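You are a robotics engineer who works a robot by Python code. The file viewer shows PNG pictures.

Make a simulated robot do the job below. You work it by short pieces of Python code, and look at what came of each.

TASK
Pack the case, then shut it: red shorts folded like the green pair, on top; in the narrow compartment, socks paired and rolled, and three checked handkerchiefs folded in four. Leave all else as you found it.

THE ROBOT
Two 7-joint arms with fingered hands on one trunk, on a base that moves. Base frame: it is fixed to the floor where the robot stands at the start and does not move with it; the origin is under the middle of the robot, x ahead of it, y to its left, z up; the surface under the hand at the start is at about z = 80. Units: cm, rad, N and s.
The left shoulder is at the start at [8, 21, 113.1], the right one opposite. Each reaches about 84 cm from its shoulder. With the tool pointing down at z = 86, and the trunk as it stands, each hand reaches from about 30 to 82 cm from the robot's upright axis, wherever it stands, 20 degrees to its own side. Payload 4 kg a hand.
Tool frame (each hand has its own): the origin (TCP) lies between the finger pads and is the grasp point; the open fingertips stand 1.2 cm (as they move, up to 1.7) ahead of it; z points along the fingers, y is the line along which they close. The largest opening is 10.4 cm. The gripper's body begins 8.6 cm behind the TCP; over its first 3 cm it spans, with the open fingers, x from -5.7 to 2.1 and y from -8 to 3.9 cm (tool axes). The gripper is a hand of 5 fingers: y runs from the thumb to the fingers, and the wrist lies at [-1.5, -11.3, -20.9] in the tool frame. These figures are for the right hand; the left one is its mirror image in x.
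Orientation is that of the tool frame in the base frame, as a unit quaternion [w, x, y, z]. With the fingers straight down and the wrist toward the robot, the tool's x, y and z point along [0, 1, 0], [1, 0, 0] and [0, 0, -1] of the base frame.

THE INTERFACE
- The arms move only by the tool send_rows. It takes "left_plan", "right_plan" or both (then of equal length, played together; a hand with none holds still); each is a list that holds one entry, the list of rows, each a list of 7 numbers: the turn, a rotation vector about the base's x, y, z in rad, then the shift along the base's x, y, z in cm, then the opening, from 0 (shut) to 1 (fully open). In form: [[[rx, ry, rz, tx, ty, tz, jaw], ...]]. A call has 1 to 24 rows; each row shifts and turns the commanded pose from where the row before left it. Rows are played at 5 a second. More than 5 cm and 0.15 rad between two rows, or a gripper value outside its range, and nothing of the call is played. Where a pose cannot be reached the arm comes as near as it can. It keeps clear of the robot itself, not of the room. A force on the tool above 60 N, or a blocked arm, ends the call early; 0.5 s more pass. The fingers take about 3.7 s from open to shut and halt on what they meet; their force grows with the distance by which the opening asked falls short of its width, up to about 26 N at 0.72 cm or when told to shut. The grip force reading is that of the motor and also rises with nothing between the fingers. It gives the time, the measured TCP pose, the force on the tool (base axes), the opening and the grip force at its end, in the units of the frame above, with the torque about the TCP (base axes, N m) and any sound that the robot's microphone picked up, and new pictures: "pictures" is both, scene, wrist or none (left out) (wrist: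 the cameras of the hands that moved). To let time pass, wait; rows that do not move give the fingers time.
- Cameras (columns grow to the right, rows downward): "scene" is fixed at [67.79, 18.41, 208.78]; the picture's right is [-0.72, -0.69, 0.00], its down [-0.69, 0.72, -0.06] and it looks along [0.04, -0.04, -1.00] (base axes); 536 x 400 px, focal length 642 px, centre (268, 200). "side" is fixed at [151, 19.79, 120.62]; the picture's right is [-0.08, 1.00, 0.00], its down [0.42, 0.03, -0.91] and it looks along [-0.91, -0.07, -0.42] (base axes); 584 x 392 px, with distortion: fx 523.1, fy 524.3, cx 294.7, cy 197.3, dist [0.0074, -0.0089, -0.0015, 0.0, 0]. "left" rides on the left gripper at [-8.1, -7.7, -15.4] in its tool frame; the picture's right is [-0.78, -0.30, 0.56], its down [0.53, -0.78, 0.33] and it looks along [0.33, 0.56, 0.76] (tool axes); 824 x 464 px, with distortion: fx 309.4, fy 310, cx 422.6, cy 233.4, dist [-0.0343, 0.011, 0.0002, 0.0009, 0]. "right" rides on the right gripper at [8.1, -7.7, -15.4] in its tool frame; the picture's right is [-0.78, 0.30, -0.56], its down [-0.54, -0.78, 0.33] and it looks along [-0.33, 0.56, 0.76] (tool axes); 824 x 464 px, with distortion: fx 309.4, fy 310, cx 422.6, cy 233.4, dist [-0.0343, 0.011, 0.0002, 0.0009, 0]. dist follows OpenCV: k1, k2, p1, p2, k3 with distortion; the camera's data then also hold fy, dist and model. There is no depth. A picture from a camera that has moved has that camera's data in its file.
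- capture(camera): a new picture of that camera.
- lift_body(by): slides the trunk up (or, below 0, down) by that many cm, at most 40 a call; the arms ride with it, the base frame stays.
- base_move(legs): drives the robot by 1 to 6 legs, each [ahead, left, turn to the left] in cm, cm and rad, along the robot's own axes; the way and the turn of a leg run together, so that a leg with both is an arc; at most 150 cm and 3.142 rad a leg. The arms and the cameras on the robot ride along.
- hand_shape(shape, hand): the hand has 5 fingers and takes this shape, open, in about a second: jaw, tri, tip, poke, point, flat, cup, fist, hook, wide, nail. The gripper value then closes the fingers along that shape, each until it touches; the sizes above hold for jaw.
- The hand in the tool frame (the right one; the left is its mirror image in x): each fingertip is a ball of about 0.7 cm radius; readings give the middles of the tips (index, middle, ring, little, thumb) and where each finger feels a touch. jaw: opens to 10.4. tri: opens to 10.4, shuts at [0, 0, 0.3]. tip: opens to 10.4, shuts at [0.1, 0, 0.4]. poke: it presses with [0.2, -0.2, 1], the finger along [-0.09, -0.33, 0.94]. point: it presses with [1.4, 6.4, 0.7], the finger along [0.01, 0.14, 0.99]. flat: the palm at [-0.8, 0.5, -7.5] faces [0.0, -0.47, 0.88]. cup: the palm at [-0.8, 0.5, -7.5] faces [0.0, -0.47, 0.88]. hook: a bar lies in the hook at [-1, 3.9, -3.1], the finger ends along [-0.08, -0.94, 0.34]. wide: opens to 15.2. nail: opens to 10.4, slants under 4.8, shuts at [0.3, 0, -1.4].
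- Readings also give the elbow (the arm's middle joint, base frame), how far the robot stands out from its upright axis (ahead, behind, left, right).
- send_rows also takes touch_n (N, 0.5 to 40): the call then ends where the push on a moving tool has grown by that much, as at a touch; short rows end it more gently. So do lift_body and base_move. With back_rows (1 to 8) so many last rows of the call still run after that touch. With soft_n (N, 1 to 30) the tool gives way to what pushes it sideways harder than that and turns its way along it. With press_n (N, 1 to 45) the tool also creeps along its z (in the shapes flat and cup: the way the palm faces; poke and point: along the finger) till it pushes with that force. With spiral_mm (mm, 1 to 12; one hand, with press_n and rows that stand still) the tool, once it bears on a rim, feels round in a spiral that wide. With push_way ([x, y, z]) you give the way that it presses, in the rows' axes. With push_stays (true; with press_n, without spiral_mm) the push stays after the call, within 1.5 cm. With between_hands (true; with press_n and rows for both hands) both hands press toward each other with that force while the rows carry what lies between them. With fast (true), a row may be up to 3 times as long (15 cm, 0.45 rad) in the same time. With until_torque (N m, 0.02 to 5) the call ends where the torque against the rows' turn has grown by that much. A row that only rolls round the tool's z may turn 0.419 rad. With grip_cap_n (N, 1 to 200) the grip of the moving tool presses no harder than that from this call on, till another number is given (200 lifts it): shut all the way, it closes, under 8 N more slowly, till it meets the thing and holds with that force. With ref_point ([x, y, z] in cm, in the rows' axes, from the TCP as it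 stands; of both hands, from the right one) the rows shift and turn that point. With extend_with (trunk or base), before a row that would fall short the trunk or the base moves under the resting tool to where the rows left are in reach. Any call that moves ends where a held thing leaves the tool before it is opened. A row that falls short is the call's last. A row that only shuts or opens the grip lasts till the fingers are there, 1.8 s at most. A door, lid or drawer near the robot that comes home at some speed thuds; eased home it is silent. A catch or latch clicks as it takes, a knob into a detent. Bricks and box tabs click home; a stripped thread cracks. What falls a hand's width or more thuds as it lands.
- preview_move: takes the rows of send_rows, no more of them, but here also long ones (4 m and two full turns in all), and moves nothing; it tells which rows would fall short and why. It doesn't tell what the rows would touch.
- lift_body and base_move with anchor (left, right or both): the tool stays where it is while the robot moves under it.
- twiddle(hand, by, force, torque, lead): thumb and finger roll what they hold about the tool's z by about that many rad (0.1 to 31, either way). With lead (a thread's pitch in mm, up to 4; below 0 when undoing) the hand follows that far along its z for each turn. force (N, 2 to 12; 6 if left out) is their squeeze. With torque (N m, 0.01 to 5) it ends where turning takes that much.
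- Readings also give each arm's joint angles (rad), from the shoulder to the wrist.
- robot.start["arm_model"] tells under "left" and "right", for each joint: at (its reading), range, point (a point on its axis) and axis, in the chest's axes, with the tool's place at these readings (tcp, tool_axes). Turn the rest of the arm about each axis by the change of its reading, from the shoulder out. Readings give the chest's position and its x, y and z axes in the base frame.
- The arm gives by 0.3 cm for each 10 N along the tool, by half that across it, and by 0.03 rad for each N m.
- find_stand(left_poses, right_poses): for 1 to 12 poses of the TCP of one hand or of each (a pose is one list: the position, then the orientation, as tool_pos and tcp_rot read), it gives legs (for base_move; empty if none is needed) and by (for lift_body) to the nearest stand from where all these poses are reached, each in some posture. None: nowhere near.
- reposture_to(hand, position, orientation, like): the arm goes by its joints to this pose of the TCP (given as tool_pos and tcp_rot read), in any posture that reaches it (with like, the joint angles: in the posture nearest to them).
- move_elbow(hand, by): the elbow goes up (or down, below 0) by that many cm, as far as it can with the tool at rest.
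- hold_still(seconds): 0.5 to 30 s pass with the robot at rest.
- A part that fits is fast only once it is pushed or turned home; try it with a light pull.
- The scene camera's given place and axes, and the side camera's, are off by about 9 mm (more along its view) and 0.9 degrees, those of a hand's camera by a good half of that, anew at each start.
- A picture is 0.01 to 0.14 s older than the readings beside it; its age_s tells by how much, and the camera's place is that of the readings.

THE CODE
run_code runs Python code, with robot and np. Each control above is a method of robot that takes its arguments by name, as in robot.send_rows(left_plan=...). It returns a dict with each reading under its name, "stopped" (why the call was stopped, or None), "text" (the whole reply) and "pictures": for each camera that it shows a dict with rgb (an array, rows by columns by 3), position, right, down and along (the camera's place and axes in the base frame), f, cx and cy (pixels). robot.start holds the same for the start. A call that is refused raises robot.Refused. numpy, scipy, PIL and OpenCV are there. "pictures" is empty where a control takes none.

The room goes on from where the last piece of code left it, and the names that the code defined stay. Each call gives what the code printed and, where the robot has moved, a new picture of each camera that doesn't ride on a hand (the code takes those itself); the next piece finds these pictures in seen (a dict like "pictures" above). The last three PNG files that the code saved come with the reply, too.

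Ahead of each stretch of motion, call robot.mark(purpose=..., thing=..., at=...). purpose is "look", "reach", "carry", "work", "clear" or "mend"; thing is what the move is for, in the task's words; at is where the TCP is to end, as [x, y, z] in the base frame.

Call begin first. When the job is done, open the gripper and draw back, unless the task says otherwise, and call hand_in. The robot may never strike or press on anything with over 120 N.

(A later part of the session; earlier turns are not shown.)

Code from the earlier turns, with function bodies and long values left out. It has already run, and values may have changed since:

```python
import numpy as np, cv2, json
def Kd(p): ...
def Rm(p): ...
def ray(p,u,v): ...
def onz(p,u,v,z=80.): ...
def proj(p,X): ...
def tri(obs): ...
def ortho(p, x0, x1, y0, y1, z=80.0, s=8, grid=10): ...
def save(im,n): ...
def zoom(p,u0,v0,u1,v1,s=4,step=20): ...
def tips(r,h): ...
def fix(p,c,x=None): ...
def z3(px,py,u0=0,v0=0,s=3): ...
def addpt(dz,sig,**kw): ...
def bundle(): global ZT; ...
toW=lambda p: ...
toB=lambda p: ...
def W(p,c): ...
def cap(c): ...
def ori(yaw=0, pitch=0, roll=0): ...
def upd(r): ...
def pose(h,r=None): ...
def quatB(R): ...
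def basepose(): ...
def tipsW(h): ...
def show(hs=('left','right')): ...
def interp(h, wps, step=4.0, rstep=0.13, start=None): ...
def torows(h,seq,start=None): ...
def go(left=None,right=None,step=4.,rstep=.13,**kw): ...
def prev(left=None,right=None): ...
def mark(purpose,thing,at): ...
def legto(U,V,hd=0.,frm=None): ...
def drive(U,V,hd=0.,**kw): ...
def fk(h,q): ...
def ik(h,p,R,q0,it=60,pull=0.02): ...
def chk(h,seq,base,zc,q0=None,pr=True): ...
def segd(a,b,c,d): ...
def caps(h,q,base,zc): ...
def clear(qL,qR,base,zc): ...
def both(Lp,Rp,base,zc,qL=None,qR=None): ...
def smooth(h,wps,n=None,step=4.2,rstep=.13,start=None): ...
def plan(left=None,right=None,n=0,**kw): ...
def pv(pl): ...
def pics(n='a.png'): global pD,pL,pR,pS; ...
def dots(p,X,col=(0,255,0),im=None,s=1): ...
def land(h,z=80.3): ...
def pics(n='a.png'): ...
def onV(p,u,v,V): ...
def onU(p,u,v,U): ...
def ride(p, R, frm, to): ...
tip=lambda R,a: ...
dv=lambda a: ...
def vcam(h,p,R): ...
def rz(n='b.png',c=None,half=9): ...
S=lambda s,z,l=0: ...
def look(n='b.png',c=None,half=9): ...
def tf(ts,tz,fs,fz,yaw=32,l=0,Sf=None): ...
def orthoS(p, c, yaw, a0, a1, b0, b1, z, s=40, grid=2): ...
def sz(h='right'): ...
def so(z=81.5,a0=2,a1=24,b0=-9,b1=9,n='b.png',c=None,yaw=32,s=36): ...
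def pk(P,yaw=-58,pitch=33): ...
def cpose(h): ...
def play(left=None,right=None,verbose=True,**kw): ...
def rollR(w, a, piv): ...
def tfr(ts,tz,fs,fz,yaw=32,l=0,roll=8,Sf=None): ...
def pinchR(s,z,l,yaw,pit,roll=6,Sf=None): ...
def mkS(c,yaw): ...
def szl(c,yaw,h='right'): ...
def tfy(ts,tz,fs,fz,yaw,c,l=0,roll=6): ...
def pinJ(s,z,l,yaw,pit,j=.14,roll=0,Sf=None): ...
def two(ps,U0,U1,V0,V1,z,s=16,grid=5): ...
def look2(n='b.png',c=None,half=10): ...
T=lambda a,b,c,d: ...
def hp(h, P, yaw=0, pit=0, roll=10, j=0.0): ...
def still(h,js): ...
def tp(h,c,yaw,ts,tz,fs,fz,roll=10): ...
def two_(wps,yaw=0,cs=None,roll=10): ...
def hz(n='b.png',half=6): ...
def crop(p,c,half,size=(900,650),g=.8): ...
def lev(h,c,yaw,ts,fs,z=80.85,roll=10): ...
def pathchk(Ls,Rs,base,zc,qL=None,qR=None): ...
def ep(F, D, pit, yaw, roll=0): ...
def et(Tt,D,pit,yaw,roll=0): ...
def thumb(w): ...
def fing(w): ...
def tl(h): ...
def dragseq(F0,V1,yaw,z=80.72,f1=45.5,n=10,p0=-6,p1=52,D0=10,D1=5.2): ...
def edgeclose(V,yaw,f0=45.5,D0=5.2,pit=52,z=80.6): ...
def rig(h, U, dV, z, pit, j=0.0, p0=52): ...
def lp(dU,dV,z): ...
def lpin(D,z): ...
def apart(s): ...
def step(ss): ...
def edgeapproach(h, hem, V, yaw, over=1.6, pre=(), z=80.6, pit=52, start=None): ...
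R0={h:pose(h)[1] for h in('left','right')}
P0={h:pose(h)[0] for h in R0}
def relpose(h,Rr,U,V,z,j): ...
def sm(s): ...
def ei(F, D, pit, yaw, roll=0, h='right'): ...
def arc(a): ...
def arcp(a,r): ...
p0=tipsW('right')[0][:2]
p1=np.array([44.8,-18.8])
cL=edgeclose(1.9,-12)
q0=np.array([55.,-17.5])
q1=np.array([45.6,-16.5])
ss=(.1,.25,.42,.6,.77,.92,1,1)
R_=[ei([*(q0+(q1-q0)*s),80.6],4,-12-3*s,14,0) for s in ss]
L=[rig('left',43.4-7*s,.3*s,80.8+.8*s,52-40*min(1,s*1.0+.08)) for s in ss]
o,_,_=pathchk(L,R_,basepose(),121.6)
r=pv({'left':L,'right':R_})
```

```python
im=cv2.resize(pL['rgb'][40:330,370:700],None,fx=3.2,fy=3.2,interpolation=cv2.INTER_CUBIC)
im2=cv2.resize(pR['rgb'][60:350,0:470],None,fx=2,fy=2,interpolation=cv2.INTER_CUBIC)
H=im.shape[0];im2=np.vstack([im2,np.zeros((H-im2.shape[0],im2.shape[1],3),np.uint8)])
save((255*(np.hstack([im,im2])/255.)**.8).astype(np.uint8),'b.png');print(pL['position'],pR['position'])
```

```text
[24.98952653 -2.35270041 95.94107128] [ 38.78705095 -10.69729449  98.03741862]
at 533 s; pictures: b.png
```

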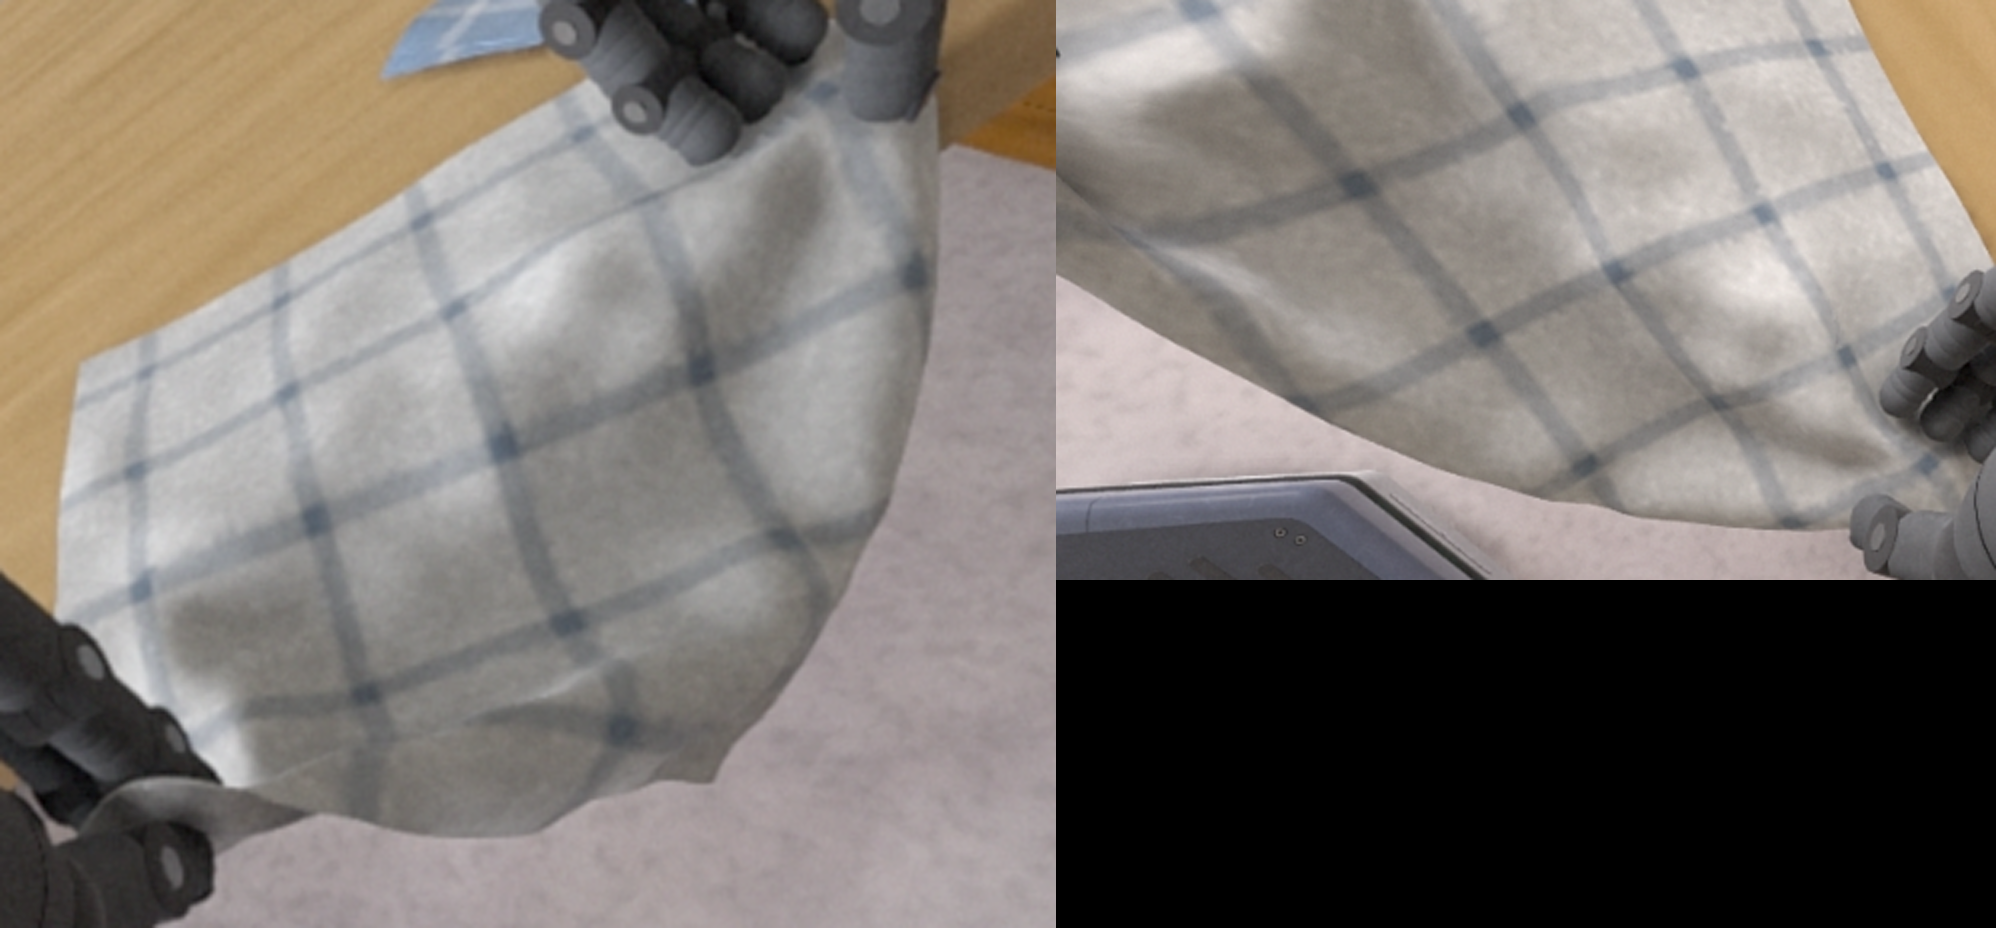

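```python
mark('work','white handkerchief',[75.5,-21.5,83])
t0=np.array([59.3,-17.5]);t1=np.array([74.3,-21.6])
a=smooth('right',[ei([45.6,-16.5,83.5],4,-12,14,0),et([52,-17.5,86],3.4,10,12),et([*t0,83.5],3.4,22,10),et([*t0,81.8],3.4,24,10)],step=3.5)+[et([*t0,z],3.4,24,10) for z in(81.2,80.9)]
ss=np.linspace(0,1,11)[1:];ss=.5*sm(ss)+.5*ss
b=[et([*(t0+(t1-t0)*s),80.9],3.4,24+11*s,10+3*s) for s in ss]+[et([*t1,z],3.4,35,13) for z in(82.5,85)]
L=[rig('left',36.4,.3,81.6,12)]*len(a)+[rig('left',36.4+6.9*max(0,(s-.25)/.75),.3-.3*s,81.6-.4*s,12+33*max(0,(s-.1)/.9)) for s in ss]
L+=[L[-1]]*2
o,_,_=pathchk(L,a+b,basepose(),121.6);print(o[:,6].min())
r=pv({'left':L,'right':a+b})
if 'every row' in r['text'] and o[:,6].min()>0:
    play(left=L,right=a+b);pics('a.png');save(np.hstack([ortho(pS,36,80,-36,12,80.4,s=16,grid=5),crop(pL,[44,-13,79],14,(900,704))]),'b.png')
```

```text
11.41
21 rows: every row is in reach
left fingertips at the last pose, as now bent (base frame): [[41.7, 13.9, 81.2], [41.4, 15.5, 81.0], [40.7, 17.1, 81.0], [39.8, 18.6, 82.0], [40.8, 14.4, 80.6]]
right fingertips at the last pose, as now bent (base frame): [[79.7, 2.6, 86.7], [80.5, 1.1, 86.6], [81.2, -0.5, 87.0], [81.4, -1.9, 88.2], [77.1, 0.4, 84.5]]
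left p [43.25  1.93 81.24] y [ 0.7  -0.13  0.7 ] z [ 0.68 -0.16 -0.71] open 0.0 grip 13.8 F [-2.6  0.6  1.5] elb [  9.  33. 100.] q [ 1.31  0.75 -2.49  1.66 -1.32 -0.88  2.12]
right p [ 75.5  -21.45  86.07] y [0.8  0.18 0.57] z [ 0.56  0.12 -0.82] open 1.87 grip 0.1 F [-1.   1.3 -0.5] elb [ 28. -38. 104.] q [ 0.25  0.98 -1.19  0.6  -0.32 -0.1   1.28]
base [-3.761 -9.593 -0.001] chest z 121.59 t 539.3 stopped None
at 539 s; pictures: scene, side, a.png, b.png
```

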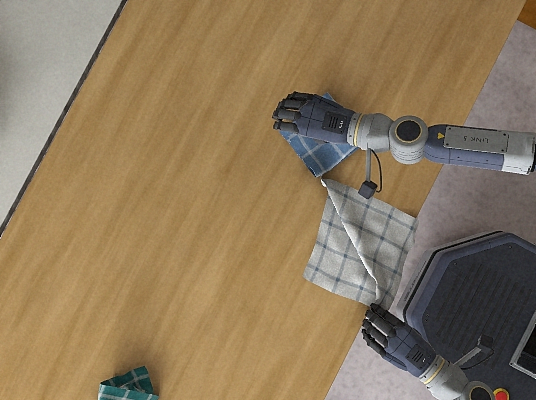

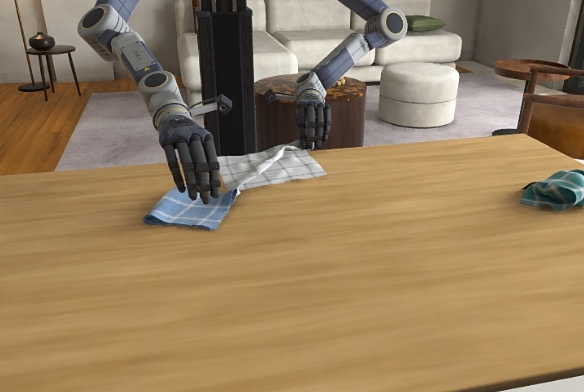

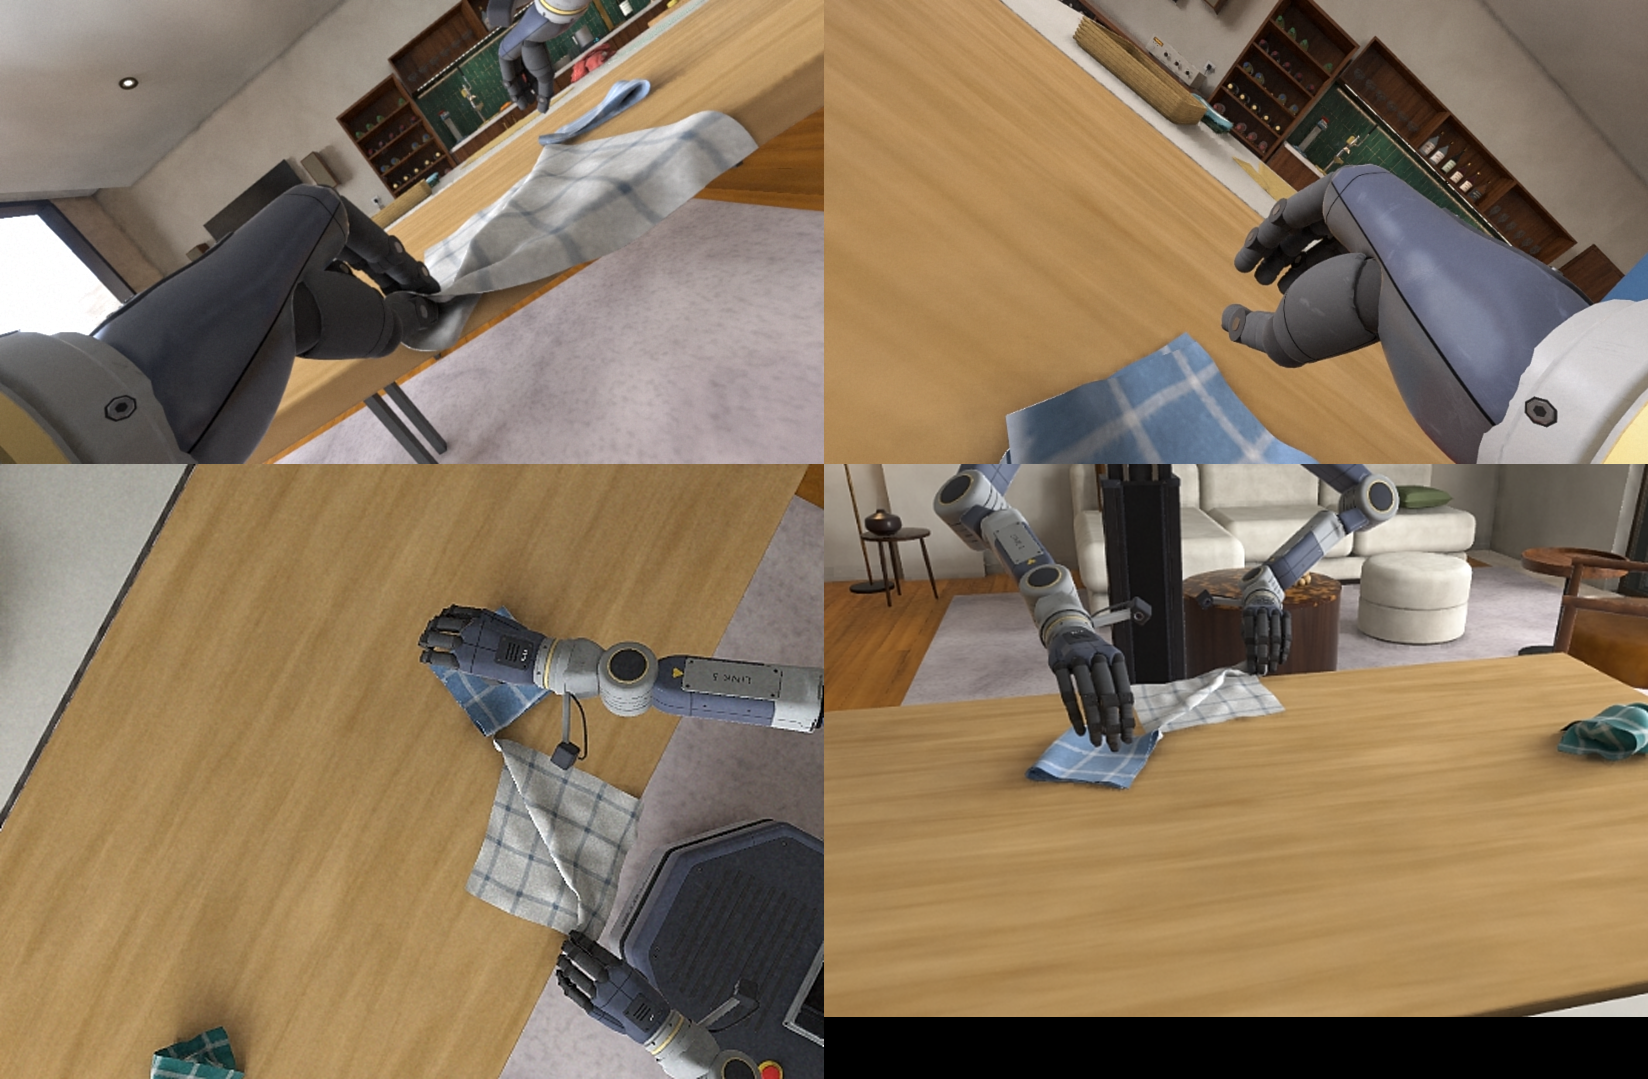

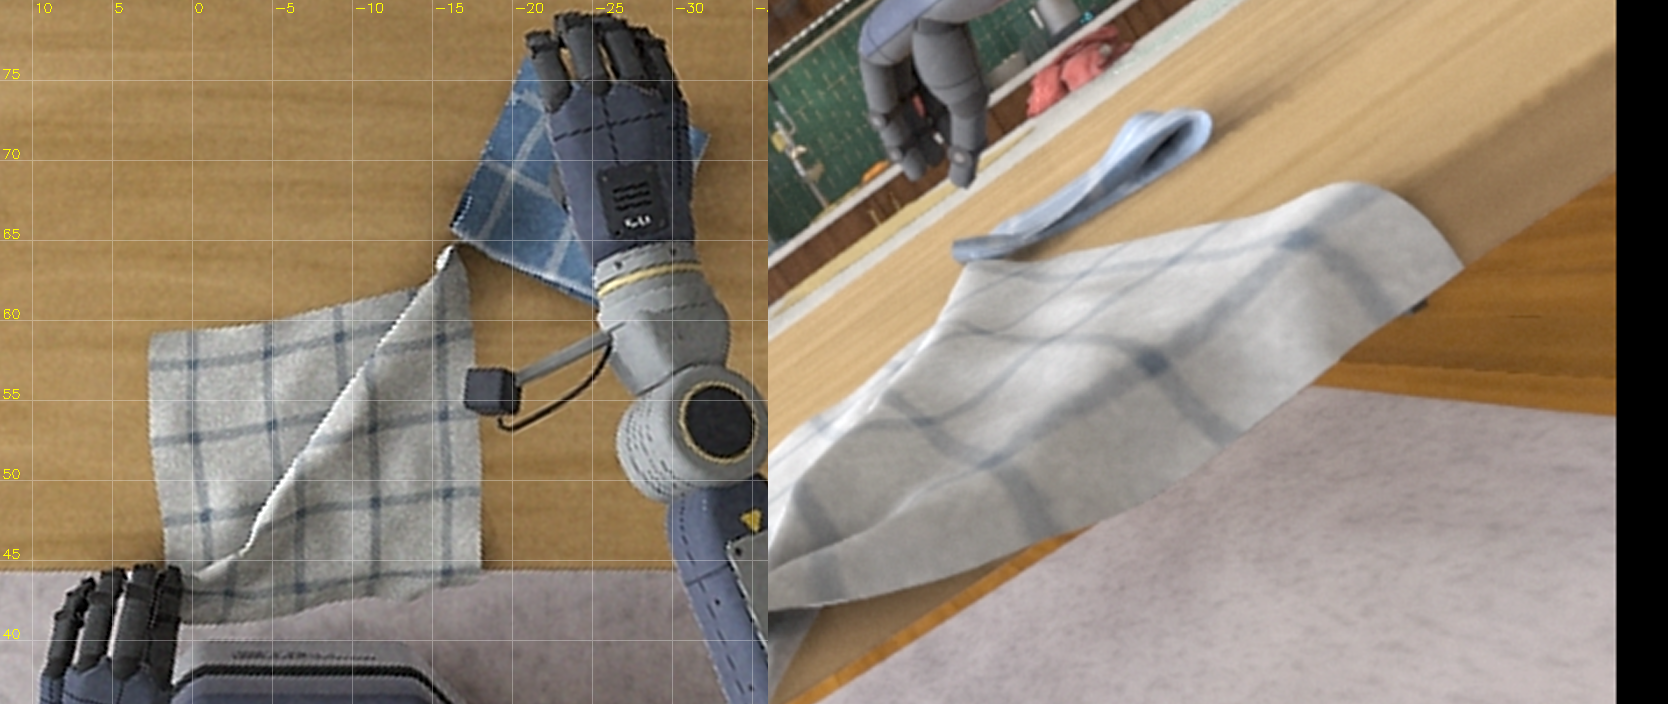

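```python
mark('reach','white handkerchief',[43.6,-15.4,80.5])
pl=plan(right=[ep([66,-19,88],4,30,13),ep([52,-14.5,87.5],6,32,12),et([40.6,-13,80.5],7,42,12),et([40.6,-12.9,77],7,50,12),et([42,-12.8,75.8],7,52,12)],left=[rig('left',43.3,1.2,81.3,47)])
pl['right']+=[et([43.0,-12.8,75.8],7,52,12),et([43.45,-12.8,75.9],7,52,12)]
pl['left']+=[pl['left'][-1]]*2
o,_,_=pathchk(pl['left'],pl['right'],basepose(),121.6);print(o[:,6])
r=pv(pl)
if 'every row' in r['text'] and o[:,6].min()>0:
    play(**pl);pics('a.png');save(np.hstack([crop(pL,[44,-14,78],7),crop(pR,[44,-14,78],7)]),'b.png')
```

```text
[19.6  18.04 16.51 14.7  13.19 11.31  7.5   3.11  1.76  3.    3.09  3.12]
12 rows: every row is in reach
left fingertips at the last pose, as now bent (base frame): [[41.4, 15.1, 81.3], [41.1, 16.7, 81.1], [40.4, 18.3, 81.1], [39.5, 19.8, 82.1], [40.5, 15.6, 80.7]]
right fingertips at the last pose, as now bent (base frame): [[47.9, 2.4, 80.0], [48.8, 0.9, 80.0], [49.4, -0.7, 80.1], [49.2, -2.4, 81.1], [46.3, 0.8, 77.3]]
left p [43.3   3.18 81.3 ] y [ 0.67 -0.13  0.73] z [ 0.71 -0.17 -0.68] open 0.0 grip 14.3 F [-0.6  0.1  1.4] elb [  9.  33. 101.] q [ 1.32  0.78 -2.51  1.63 -1.4  -0.91  2.22]
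right p [ 45.35 -12.4   78.91] y [0.6  0.13 0.79] z [ 0.77  0.16 -0.62] open 5.47 grip 0.2 F [-1.2 -0.9 -2. ] elb [  9. -43.  94.] q [ 1.11  0.41 -2.26  1.35 -1.6  -0.9   2.15]
base [-3.761 -9.593 -0.001] chest z 121.63 t 542.7 stopped None
at 543 s; pictures: scene, side, a.png, b.png
```

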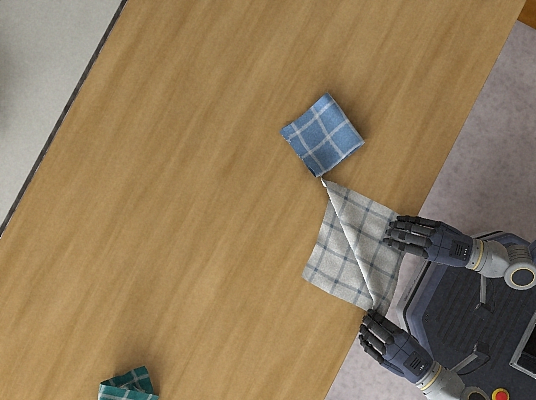

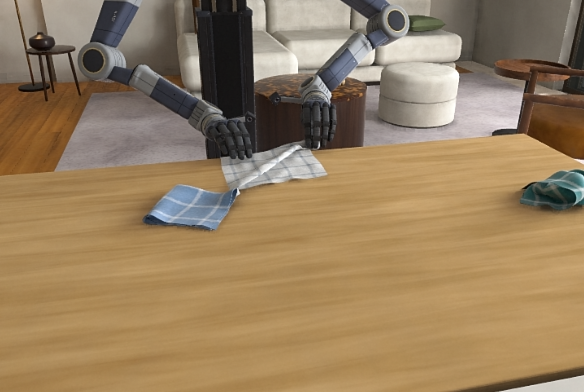

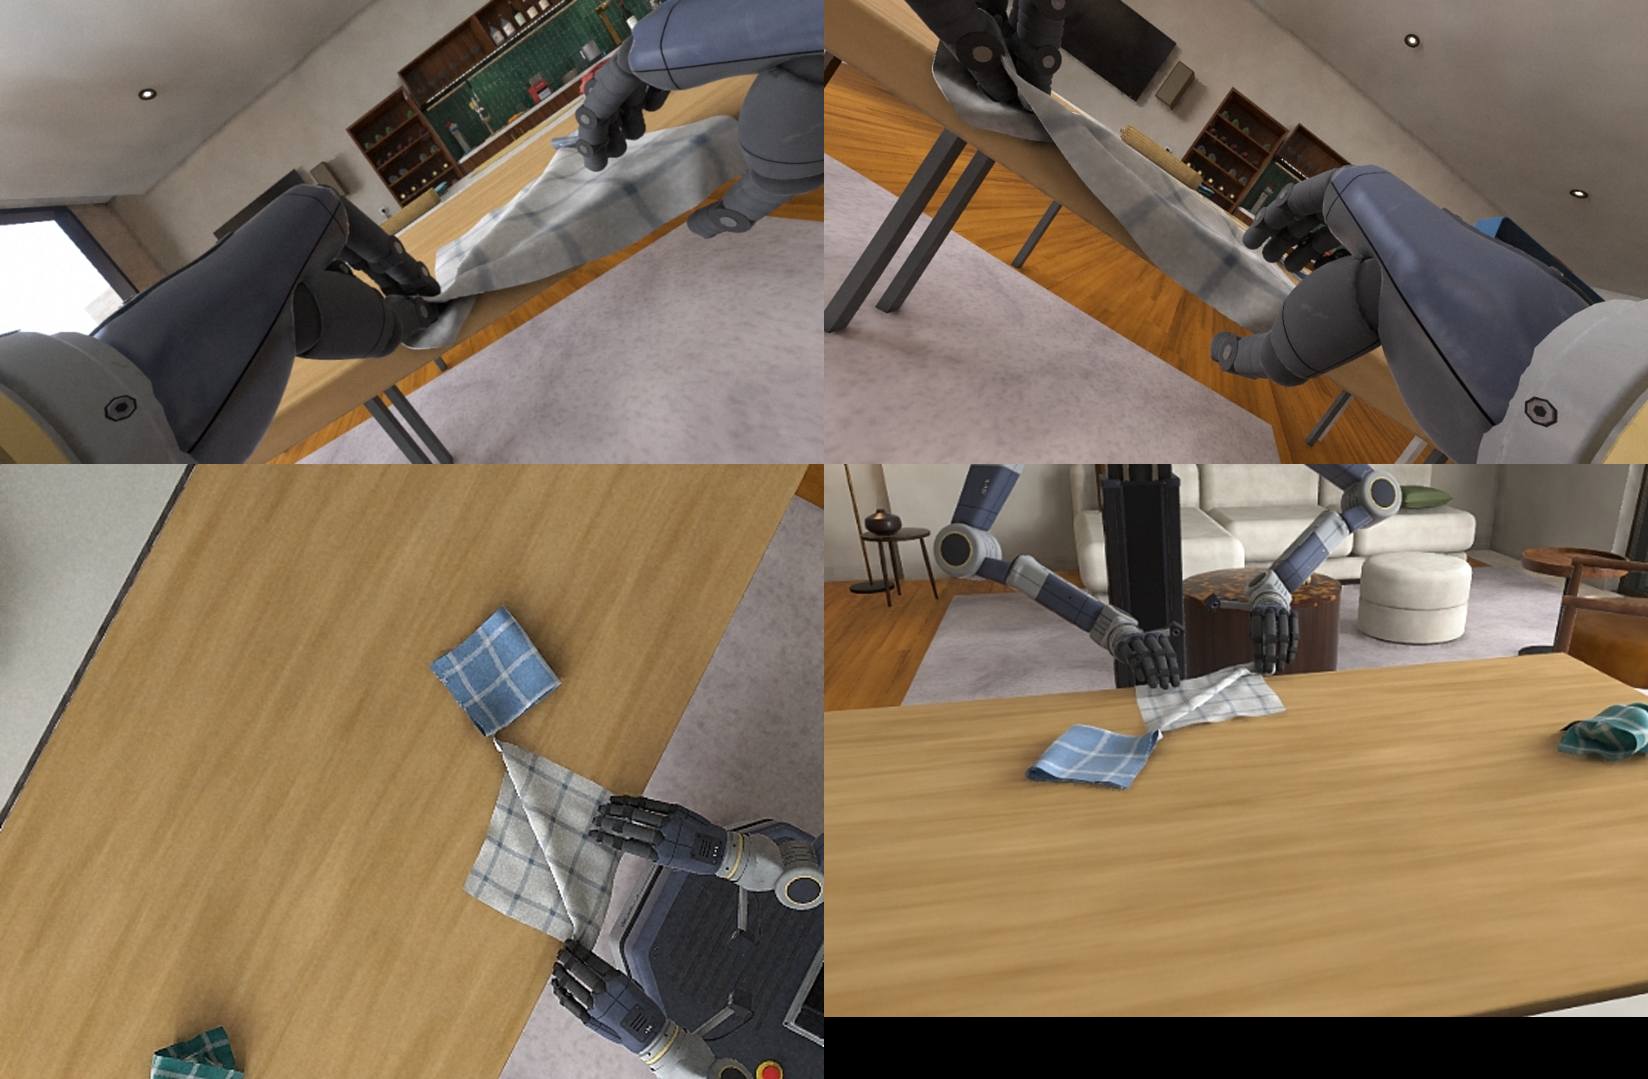

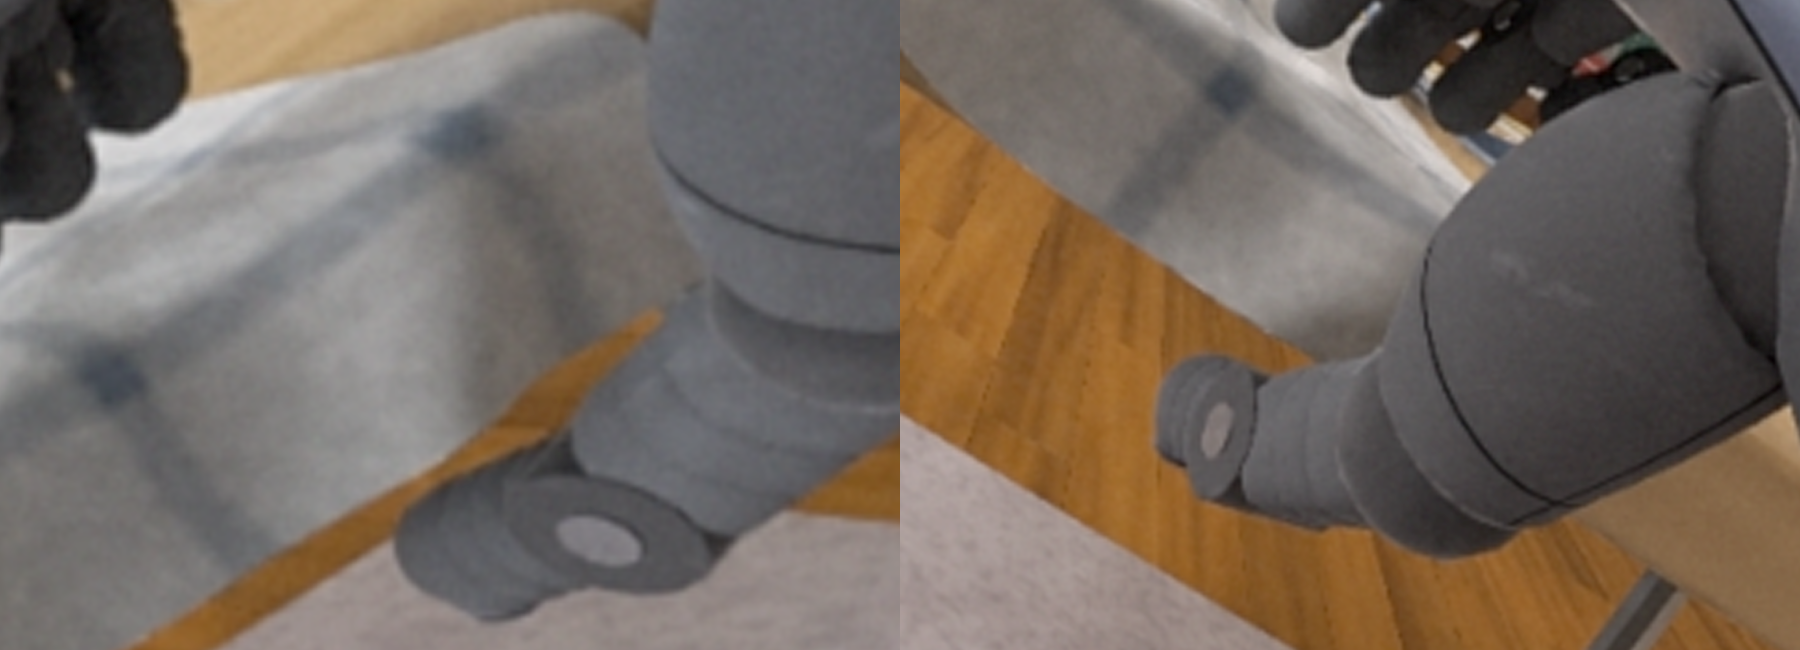

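```python
def uncrop(p,c,half,x,y,size=(900,650)):
    c=np.array(c,float);u,v=proj(p,c)[0];d_=np.linalg.norm(p['position']-c);w=half*p['f']/d_;k=size[0]/2/w
    return (p,u+(x-size[0]/2)/k,v+(y-size[1]/2)/k)
c=[44,-14,78]
print(tri([uncrop(pL,c,7,250,572),uncrop(pR,c,7,1118-900,228)]))
print(tri([uncrop(pL,c,7,110,378),uncrop(pR,c,7,1230-900,90)]))
print(tipsW('right').round(2))
```

```text
(array([ 42.59378579, -10.04941183,  77.62524349]), [array([-0.1, -2.2]), array([-2.3,  1.1])])
(array([ 43.76725956, -10.40026728,  79.87586504]), [array([ 0.1, -1.3]), array([-1.3,  0.5])])
[[ 47.65 -11.24  81.36]
 [ 47.94 -12.9   81.33]
 [ 48.14 -14.61  81.66]
 [ 47.5  -16.35  82.57]
 [ 43.46 -12.84  75.95]]
at 543 s; pictures: none, as the robot has not moved
```

```python
ks=[(43.45,-12.8,76.7,6.5),(43.42,-12.8,77.4,6.0),(43.3,-12.9,78.1,5.45),(43.15,-13.3,78.7,4.9),(43.1,-13.9,79.1,4.35),(43.1,-14.5,79.35,3.8),(43.15,-15,79.5,3.25),(43.2,-15.2,79.6,2.7),(43.2,-15.2,79.7,2.15),(43.2,-15.2,79.85,1.6),(43.2,-15.2,80,1.45),(43.2,-15.2,80.1,1.45),(43.2,-15.2,80.2,1.45)]
R_=[et([a,b,c_],D,52,12) for a,b,c_,D in ks]
play(right=R_,grip_cap_n=14);pics('a.png');save(np.hstack([crop(pL,[44,-14,80],7),ortho(pS,38,70,-22,8,80.4,s=20.3125,grid=5)]),'b.png')
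```

```text
right p [ 43.4  -15.23  80.89] y [0.6  0.13 0.79] z [ 0.77  0.16 -0.62] open 0.0 grip 13.7 F [-0.9 -1.8 -0.3] elb [  9. -47.  96.] q [ 1.24  0.53 -2.44  1.5  -1.52 -0.96  2.13]
base [-3.761 -9.593 -0.001] chest z 121.65 t 545.8 stopped None
at 547 s; pictures: scene, side, a.png, b.png
```

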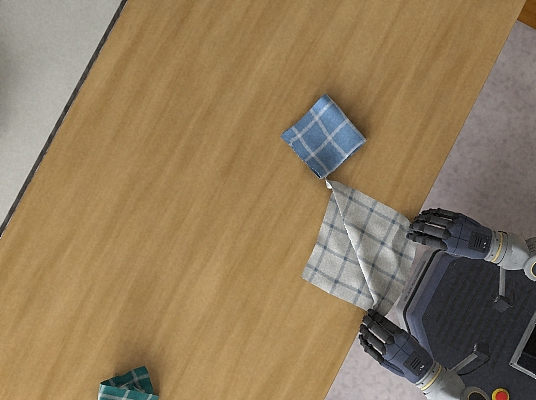

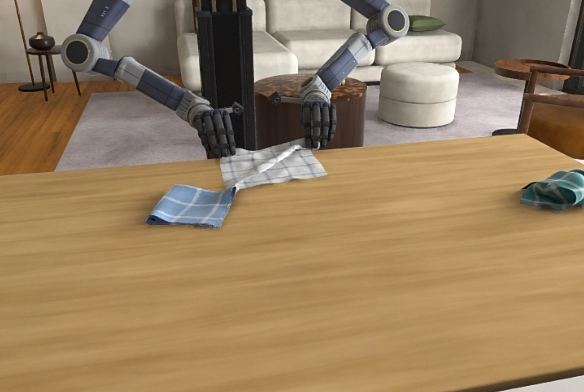

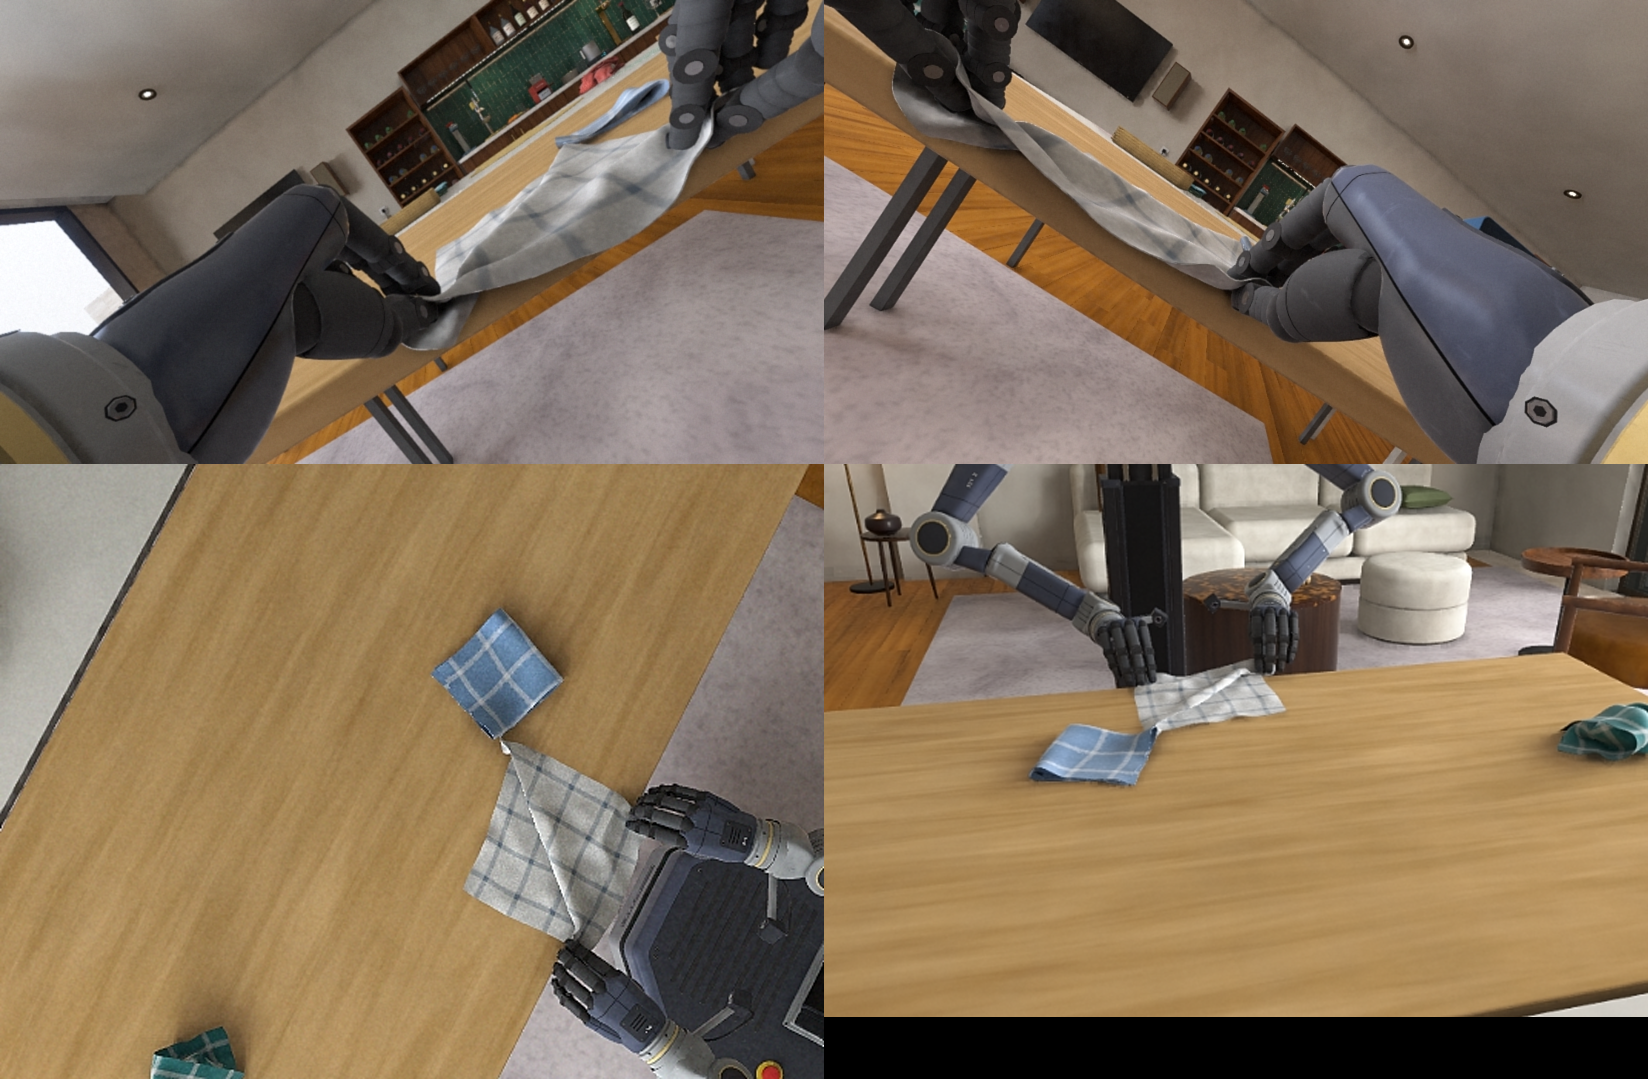

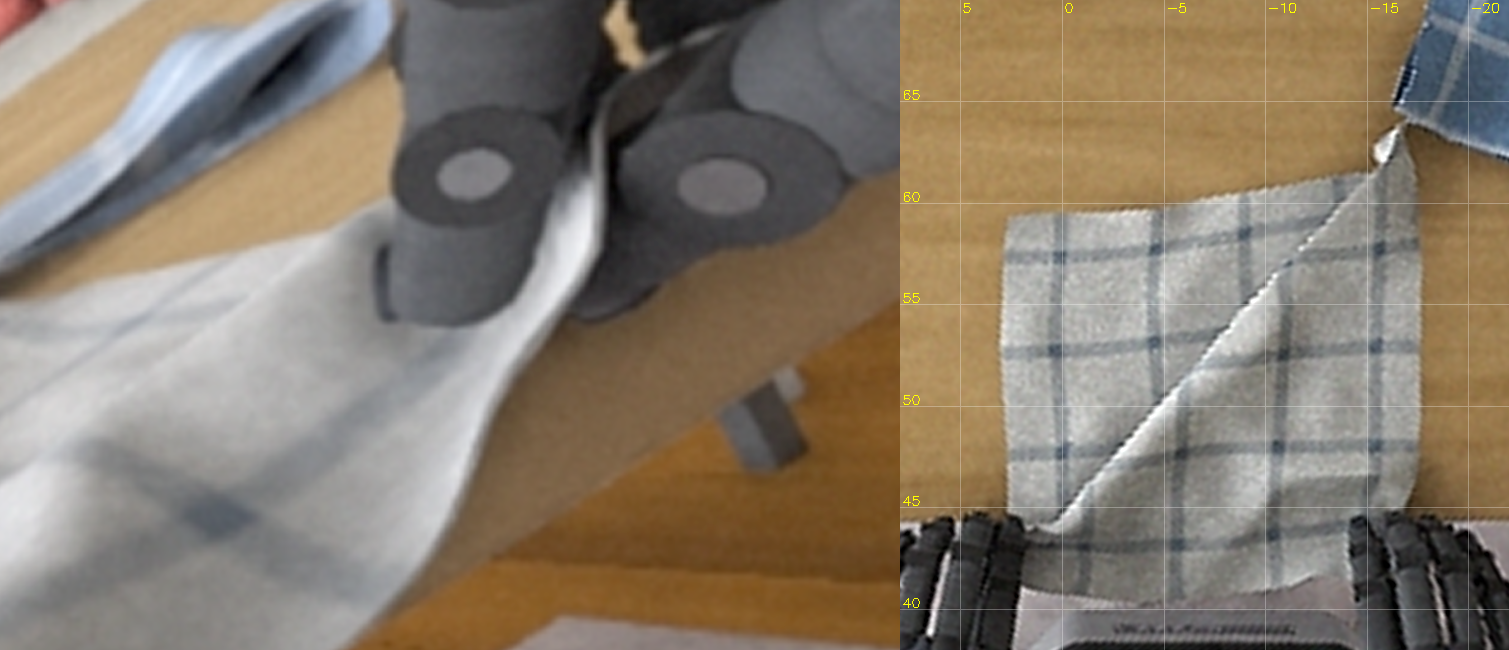

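```python
R0['right']=pose('right')[1]
P0['left']=np.array([43.3,4.7,81]);P0['right']=np.array([43.3,-14.3,81])
mark('work','white handkerchief',[64.8,-4.8,103.6])
pl=plan(left=[rig('left',44.2,-1.2,84.5,42),rig('left',51,-.4,95,25),rig('left',61,0,102.3,14),rig('left',64.8,0,103.9,10)],right=[rig('right',44.2,-.8,84.5,45),rig('right',51,-.3,95,25),rig('right',61,0,102,14),rig('right',64.8,0,103.4,10)],step=3.3)
r=pv(pl)
if 'every row' in r['text']:
    play(**pl);pics('a.png');save(crop(pD,[64,-6,90],24),'b.png')
```

```text
10 rows: every row is in reach
left fingertips at the last pose, as now bent (base frame): [[61.5, 22.7, 103.5], [61.0, 24.3, 103.2], [60.4, 25.9, 103.3], [60.1, 27.6, 104.4], [60.3, 23.2, 103.4]]
right fingertips at the last pose, as now bent (base frame): [[66.1, 5.9, 103.2], [67.0, 4.1, 102.9], [67.4, 2.5, 103.0], [68.0, 1.1, 104.0], [65.8, 4.8, 103.0]]
left p [ 64.89   4.78 103.72] y [ 0.97 -0.13  0.19] z [ 0.16 -0.16 -0.97] open 0.0 grip 13.8 F [-0.1  1.1  1.6] elb [ 28.  29. 129.] q [ 0.6   1.81 -1.89  1.28  1.44 -0.57  0.8 ]
right p [ 64.85 -14.23 103.37] y [0.98 0.12 0.18] z [ 0.16  0.16 -0.97] open 0.0 grip 14.2 F [-1.3  1.2  0.3] elb [ 31. -41. 111.] q [ 0.33  1.27 -1.11  1.22  0.72 -1.12  0.7 ]
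base [-3.761 -9.593 -0.001] chest z 121.61 t 551.2 stopped None
at 553 s; pictures: scene, side, a.png, b.png
```

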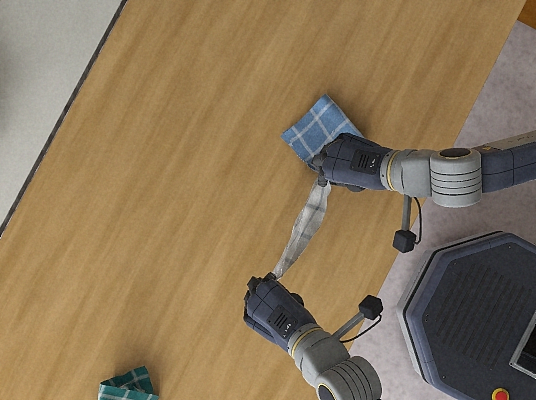

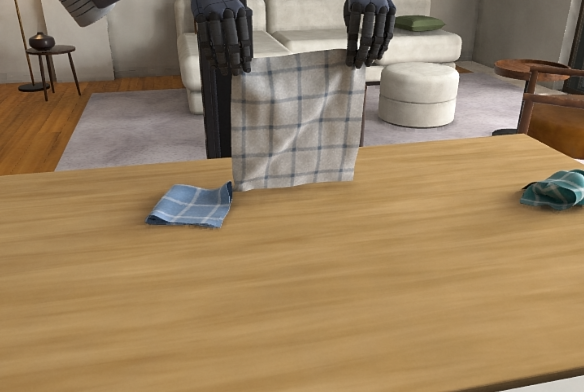

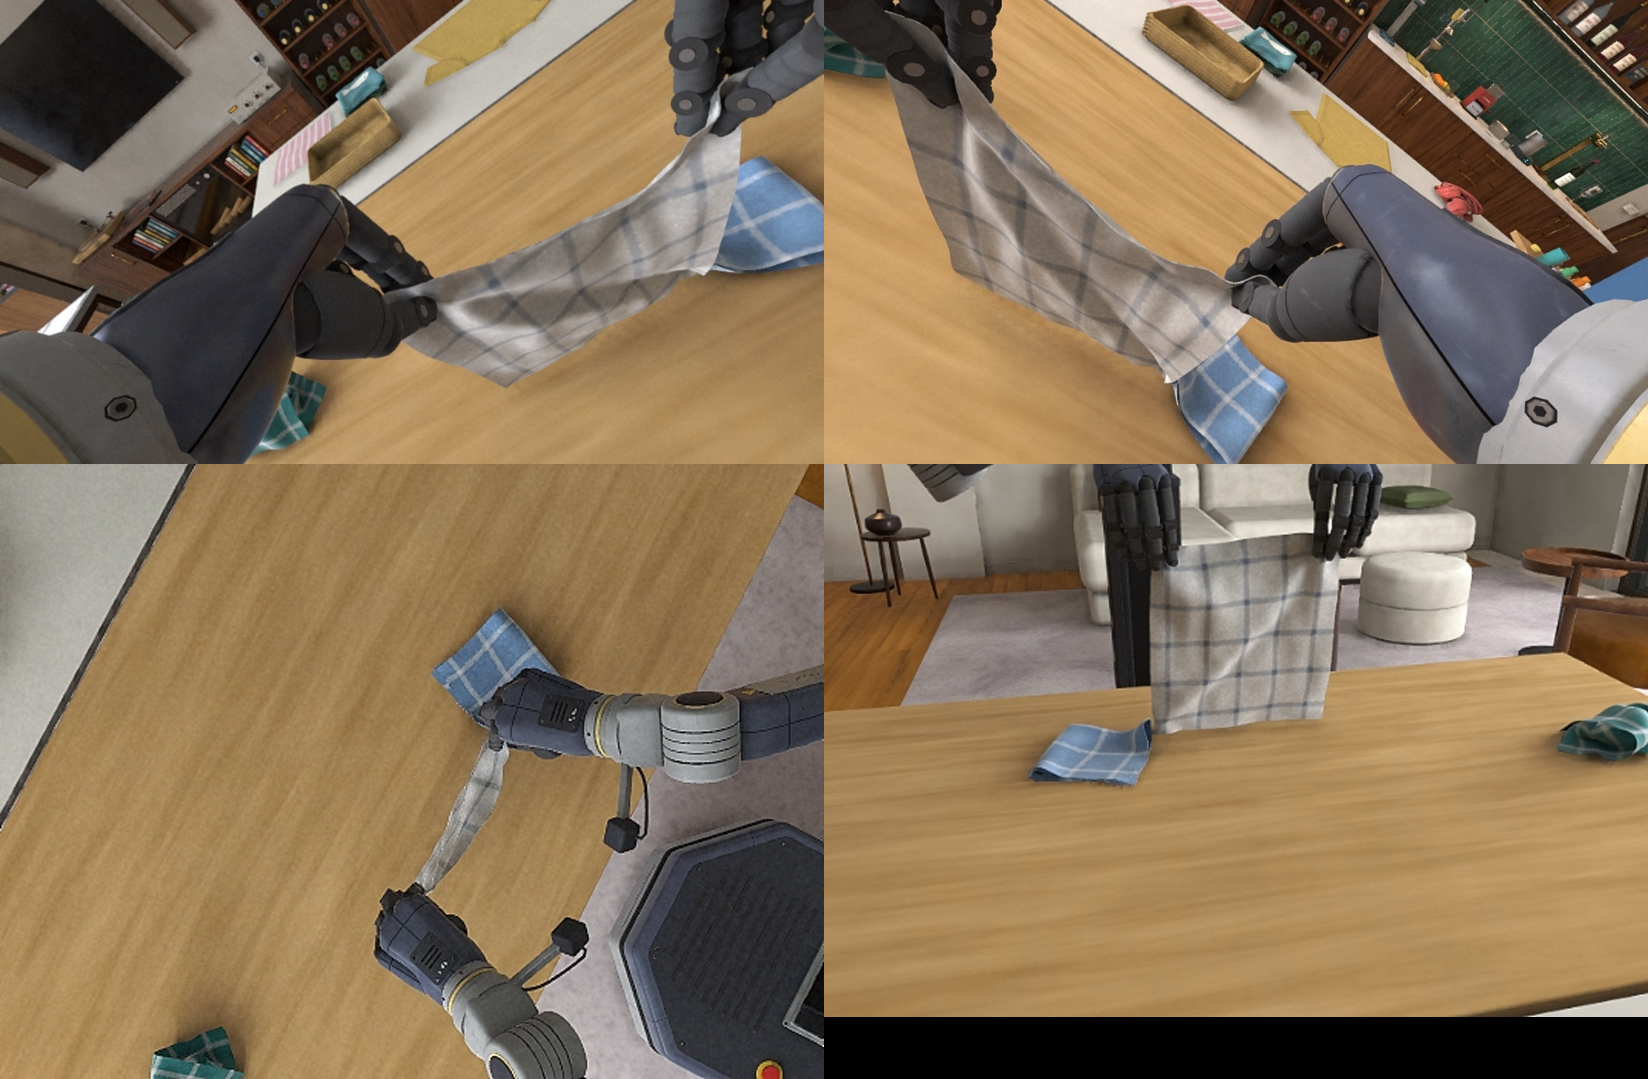

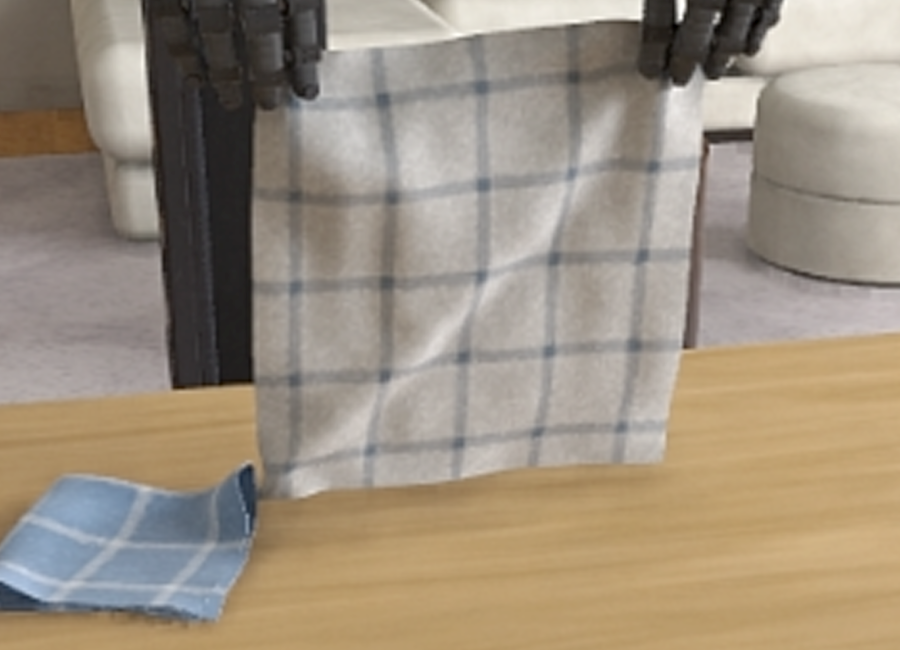

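```python
mark('work','white handkerchief',[59,-4.8,86.5])
dz={'left':.25,'right':0}
pl=plan(**{h:[rig(h,64.2,0,101.7+dz[h],12),rig(h,59,0,96.6+dz[h],18),rig(h,53.2,0,91.2+dz[h],18)] for h in R0},step=2.6)
p2={h:smooth(h,[rig(h,54,0,89.5+dz[h],12),rig(h,58.5,0,86.8+dz[h],-2)],n=4,start=pl[h][-1]) for h in R0}
pl={h:pl[h]+p2[h] for h in R0}
r=pv(pl)
if 'every row' in r['text']:
    play(**pl);pics('a.png');save(np.hstack([ortho(pS,46,74,-24,12,80.2,s=22,grid=2),crop(pD,[62,-5,82],18,(900,616))]),'b.png')
```

```text
11 rows: every row is in reach
left fingertips at the last pose, as now bent (base frame): [[55.3, 20.8, 86.7], [54.9, 22.3, 86.5], [54.2, 24.0, 86.6], [54.1, 25.7, 87.6], [54.2, 21.3, 86.9]]
right fingertips at the last pose, as now bent (base frame): [[60.1, 4.1, 86.5], [60.9, 2.2, 86.2], [61.2, 0.6, 86.4], [62.1, -0.8, 87.3], [59.7, 2.9, 86.5]]
left p [58.46  4.69 87.14] y [ 0.99 -0.13 -0.02] z [-0.04 -0.18 -0.98] open 0.0 grip 14.1 F [0.6 1.2 1.6] elb [ 29.  29. 123.] q [ 0.56  1.59 -2.13  1.28  1.35 -0.45  0.92]
right p [ 58.44 -14.29  86.87] y [ 0.99  0.13 -0.02] z [-0.04  0.16 -0.99] open 0.0 grip 14.5 F [-0.2  0.4 -1.2] elb [ 27. -42. 105.] q [ 0.39  1.   -1.28  1.23  0.68 -1.02  0.73]
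base [-3.761 -9.593 -0.001] chest z 121.63 t 556.3 stopped None
at 558 s; pictures: scene, side, a.png, b.png
```

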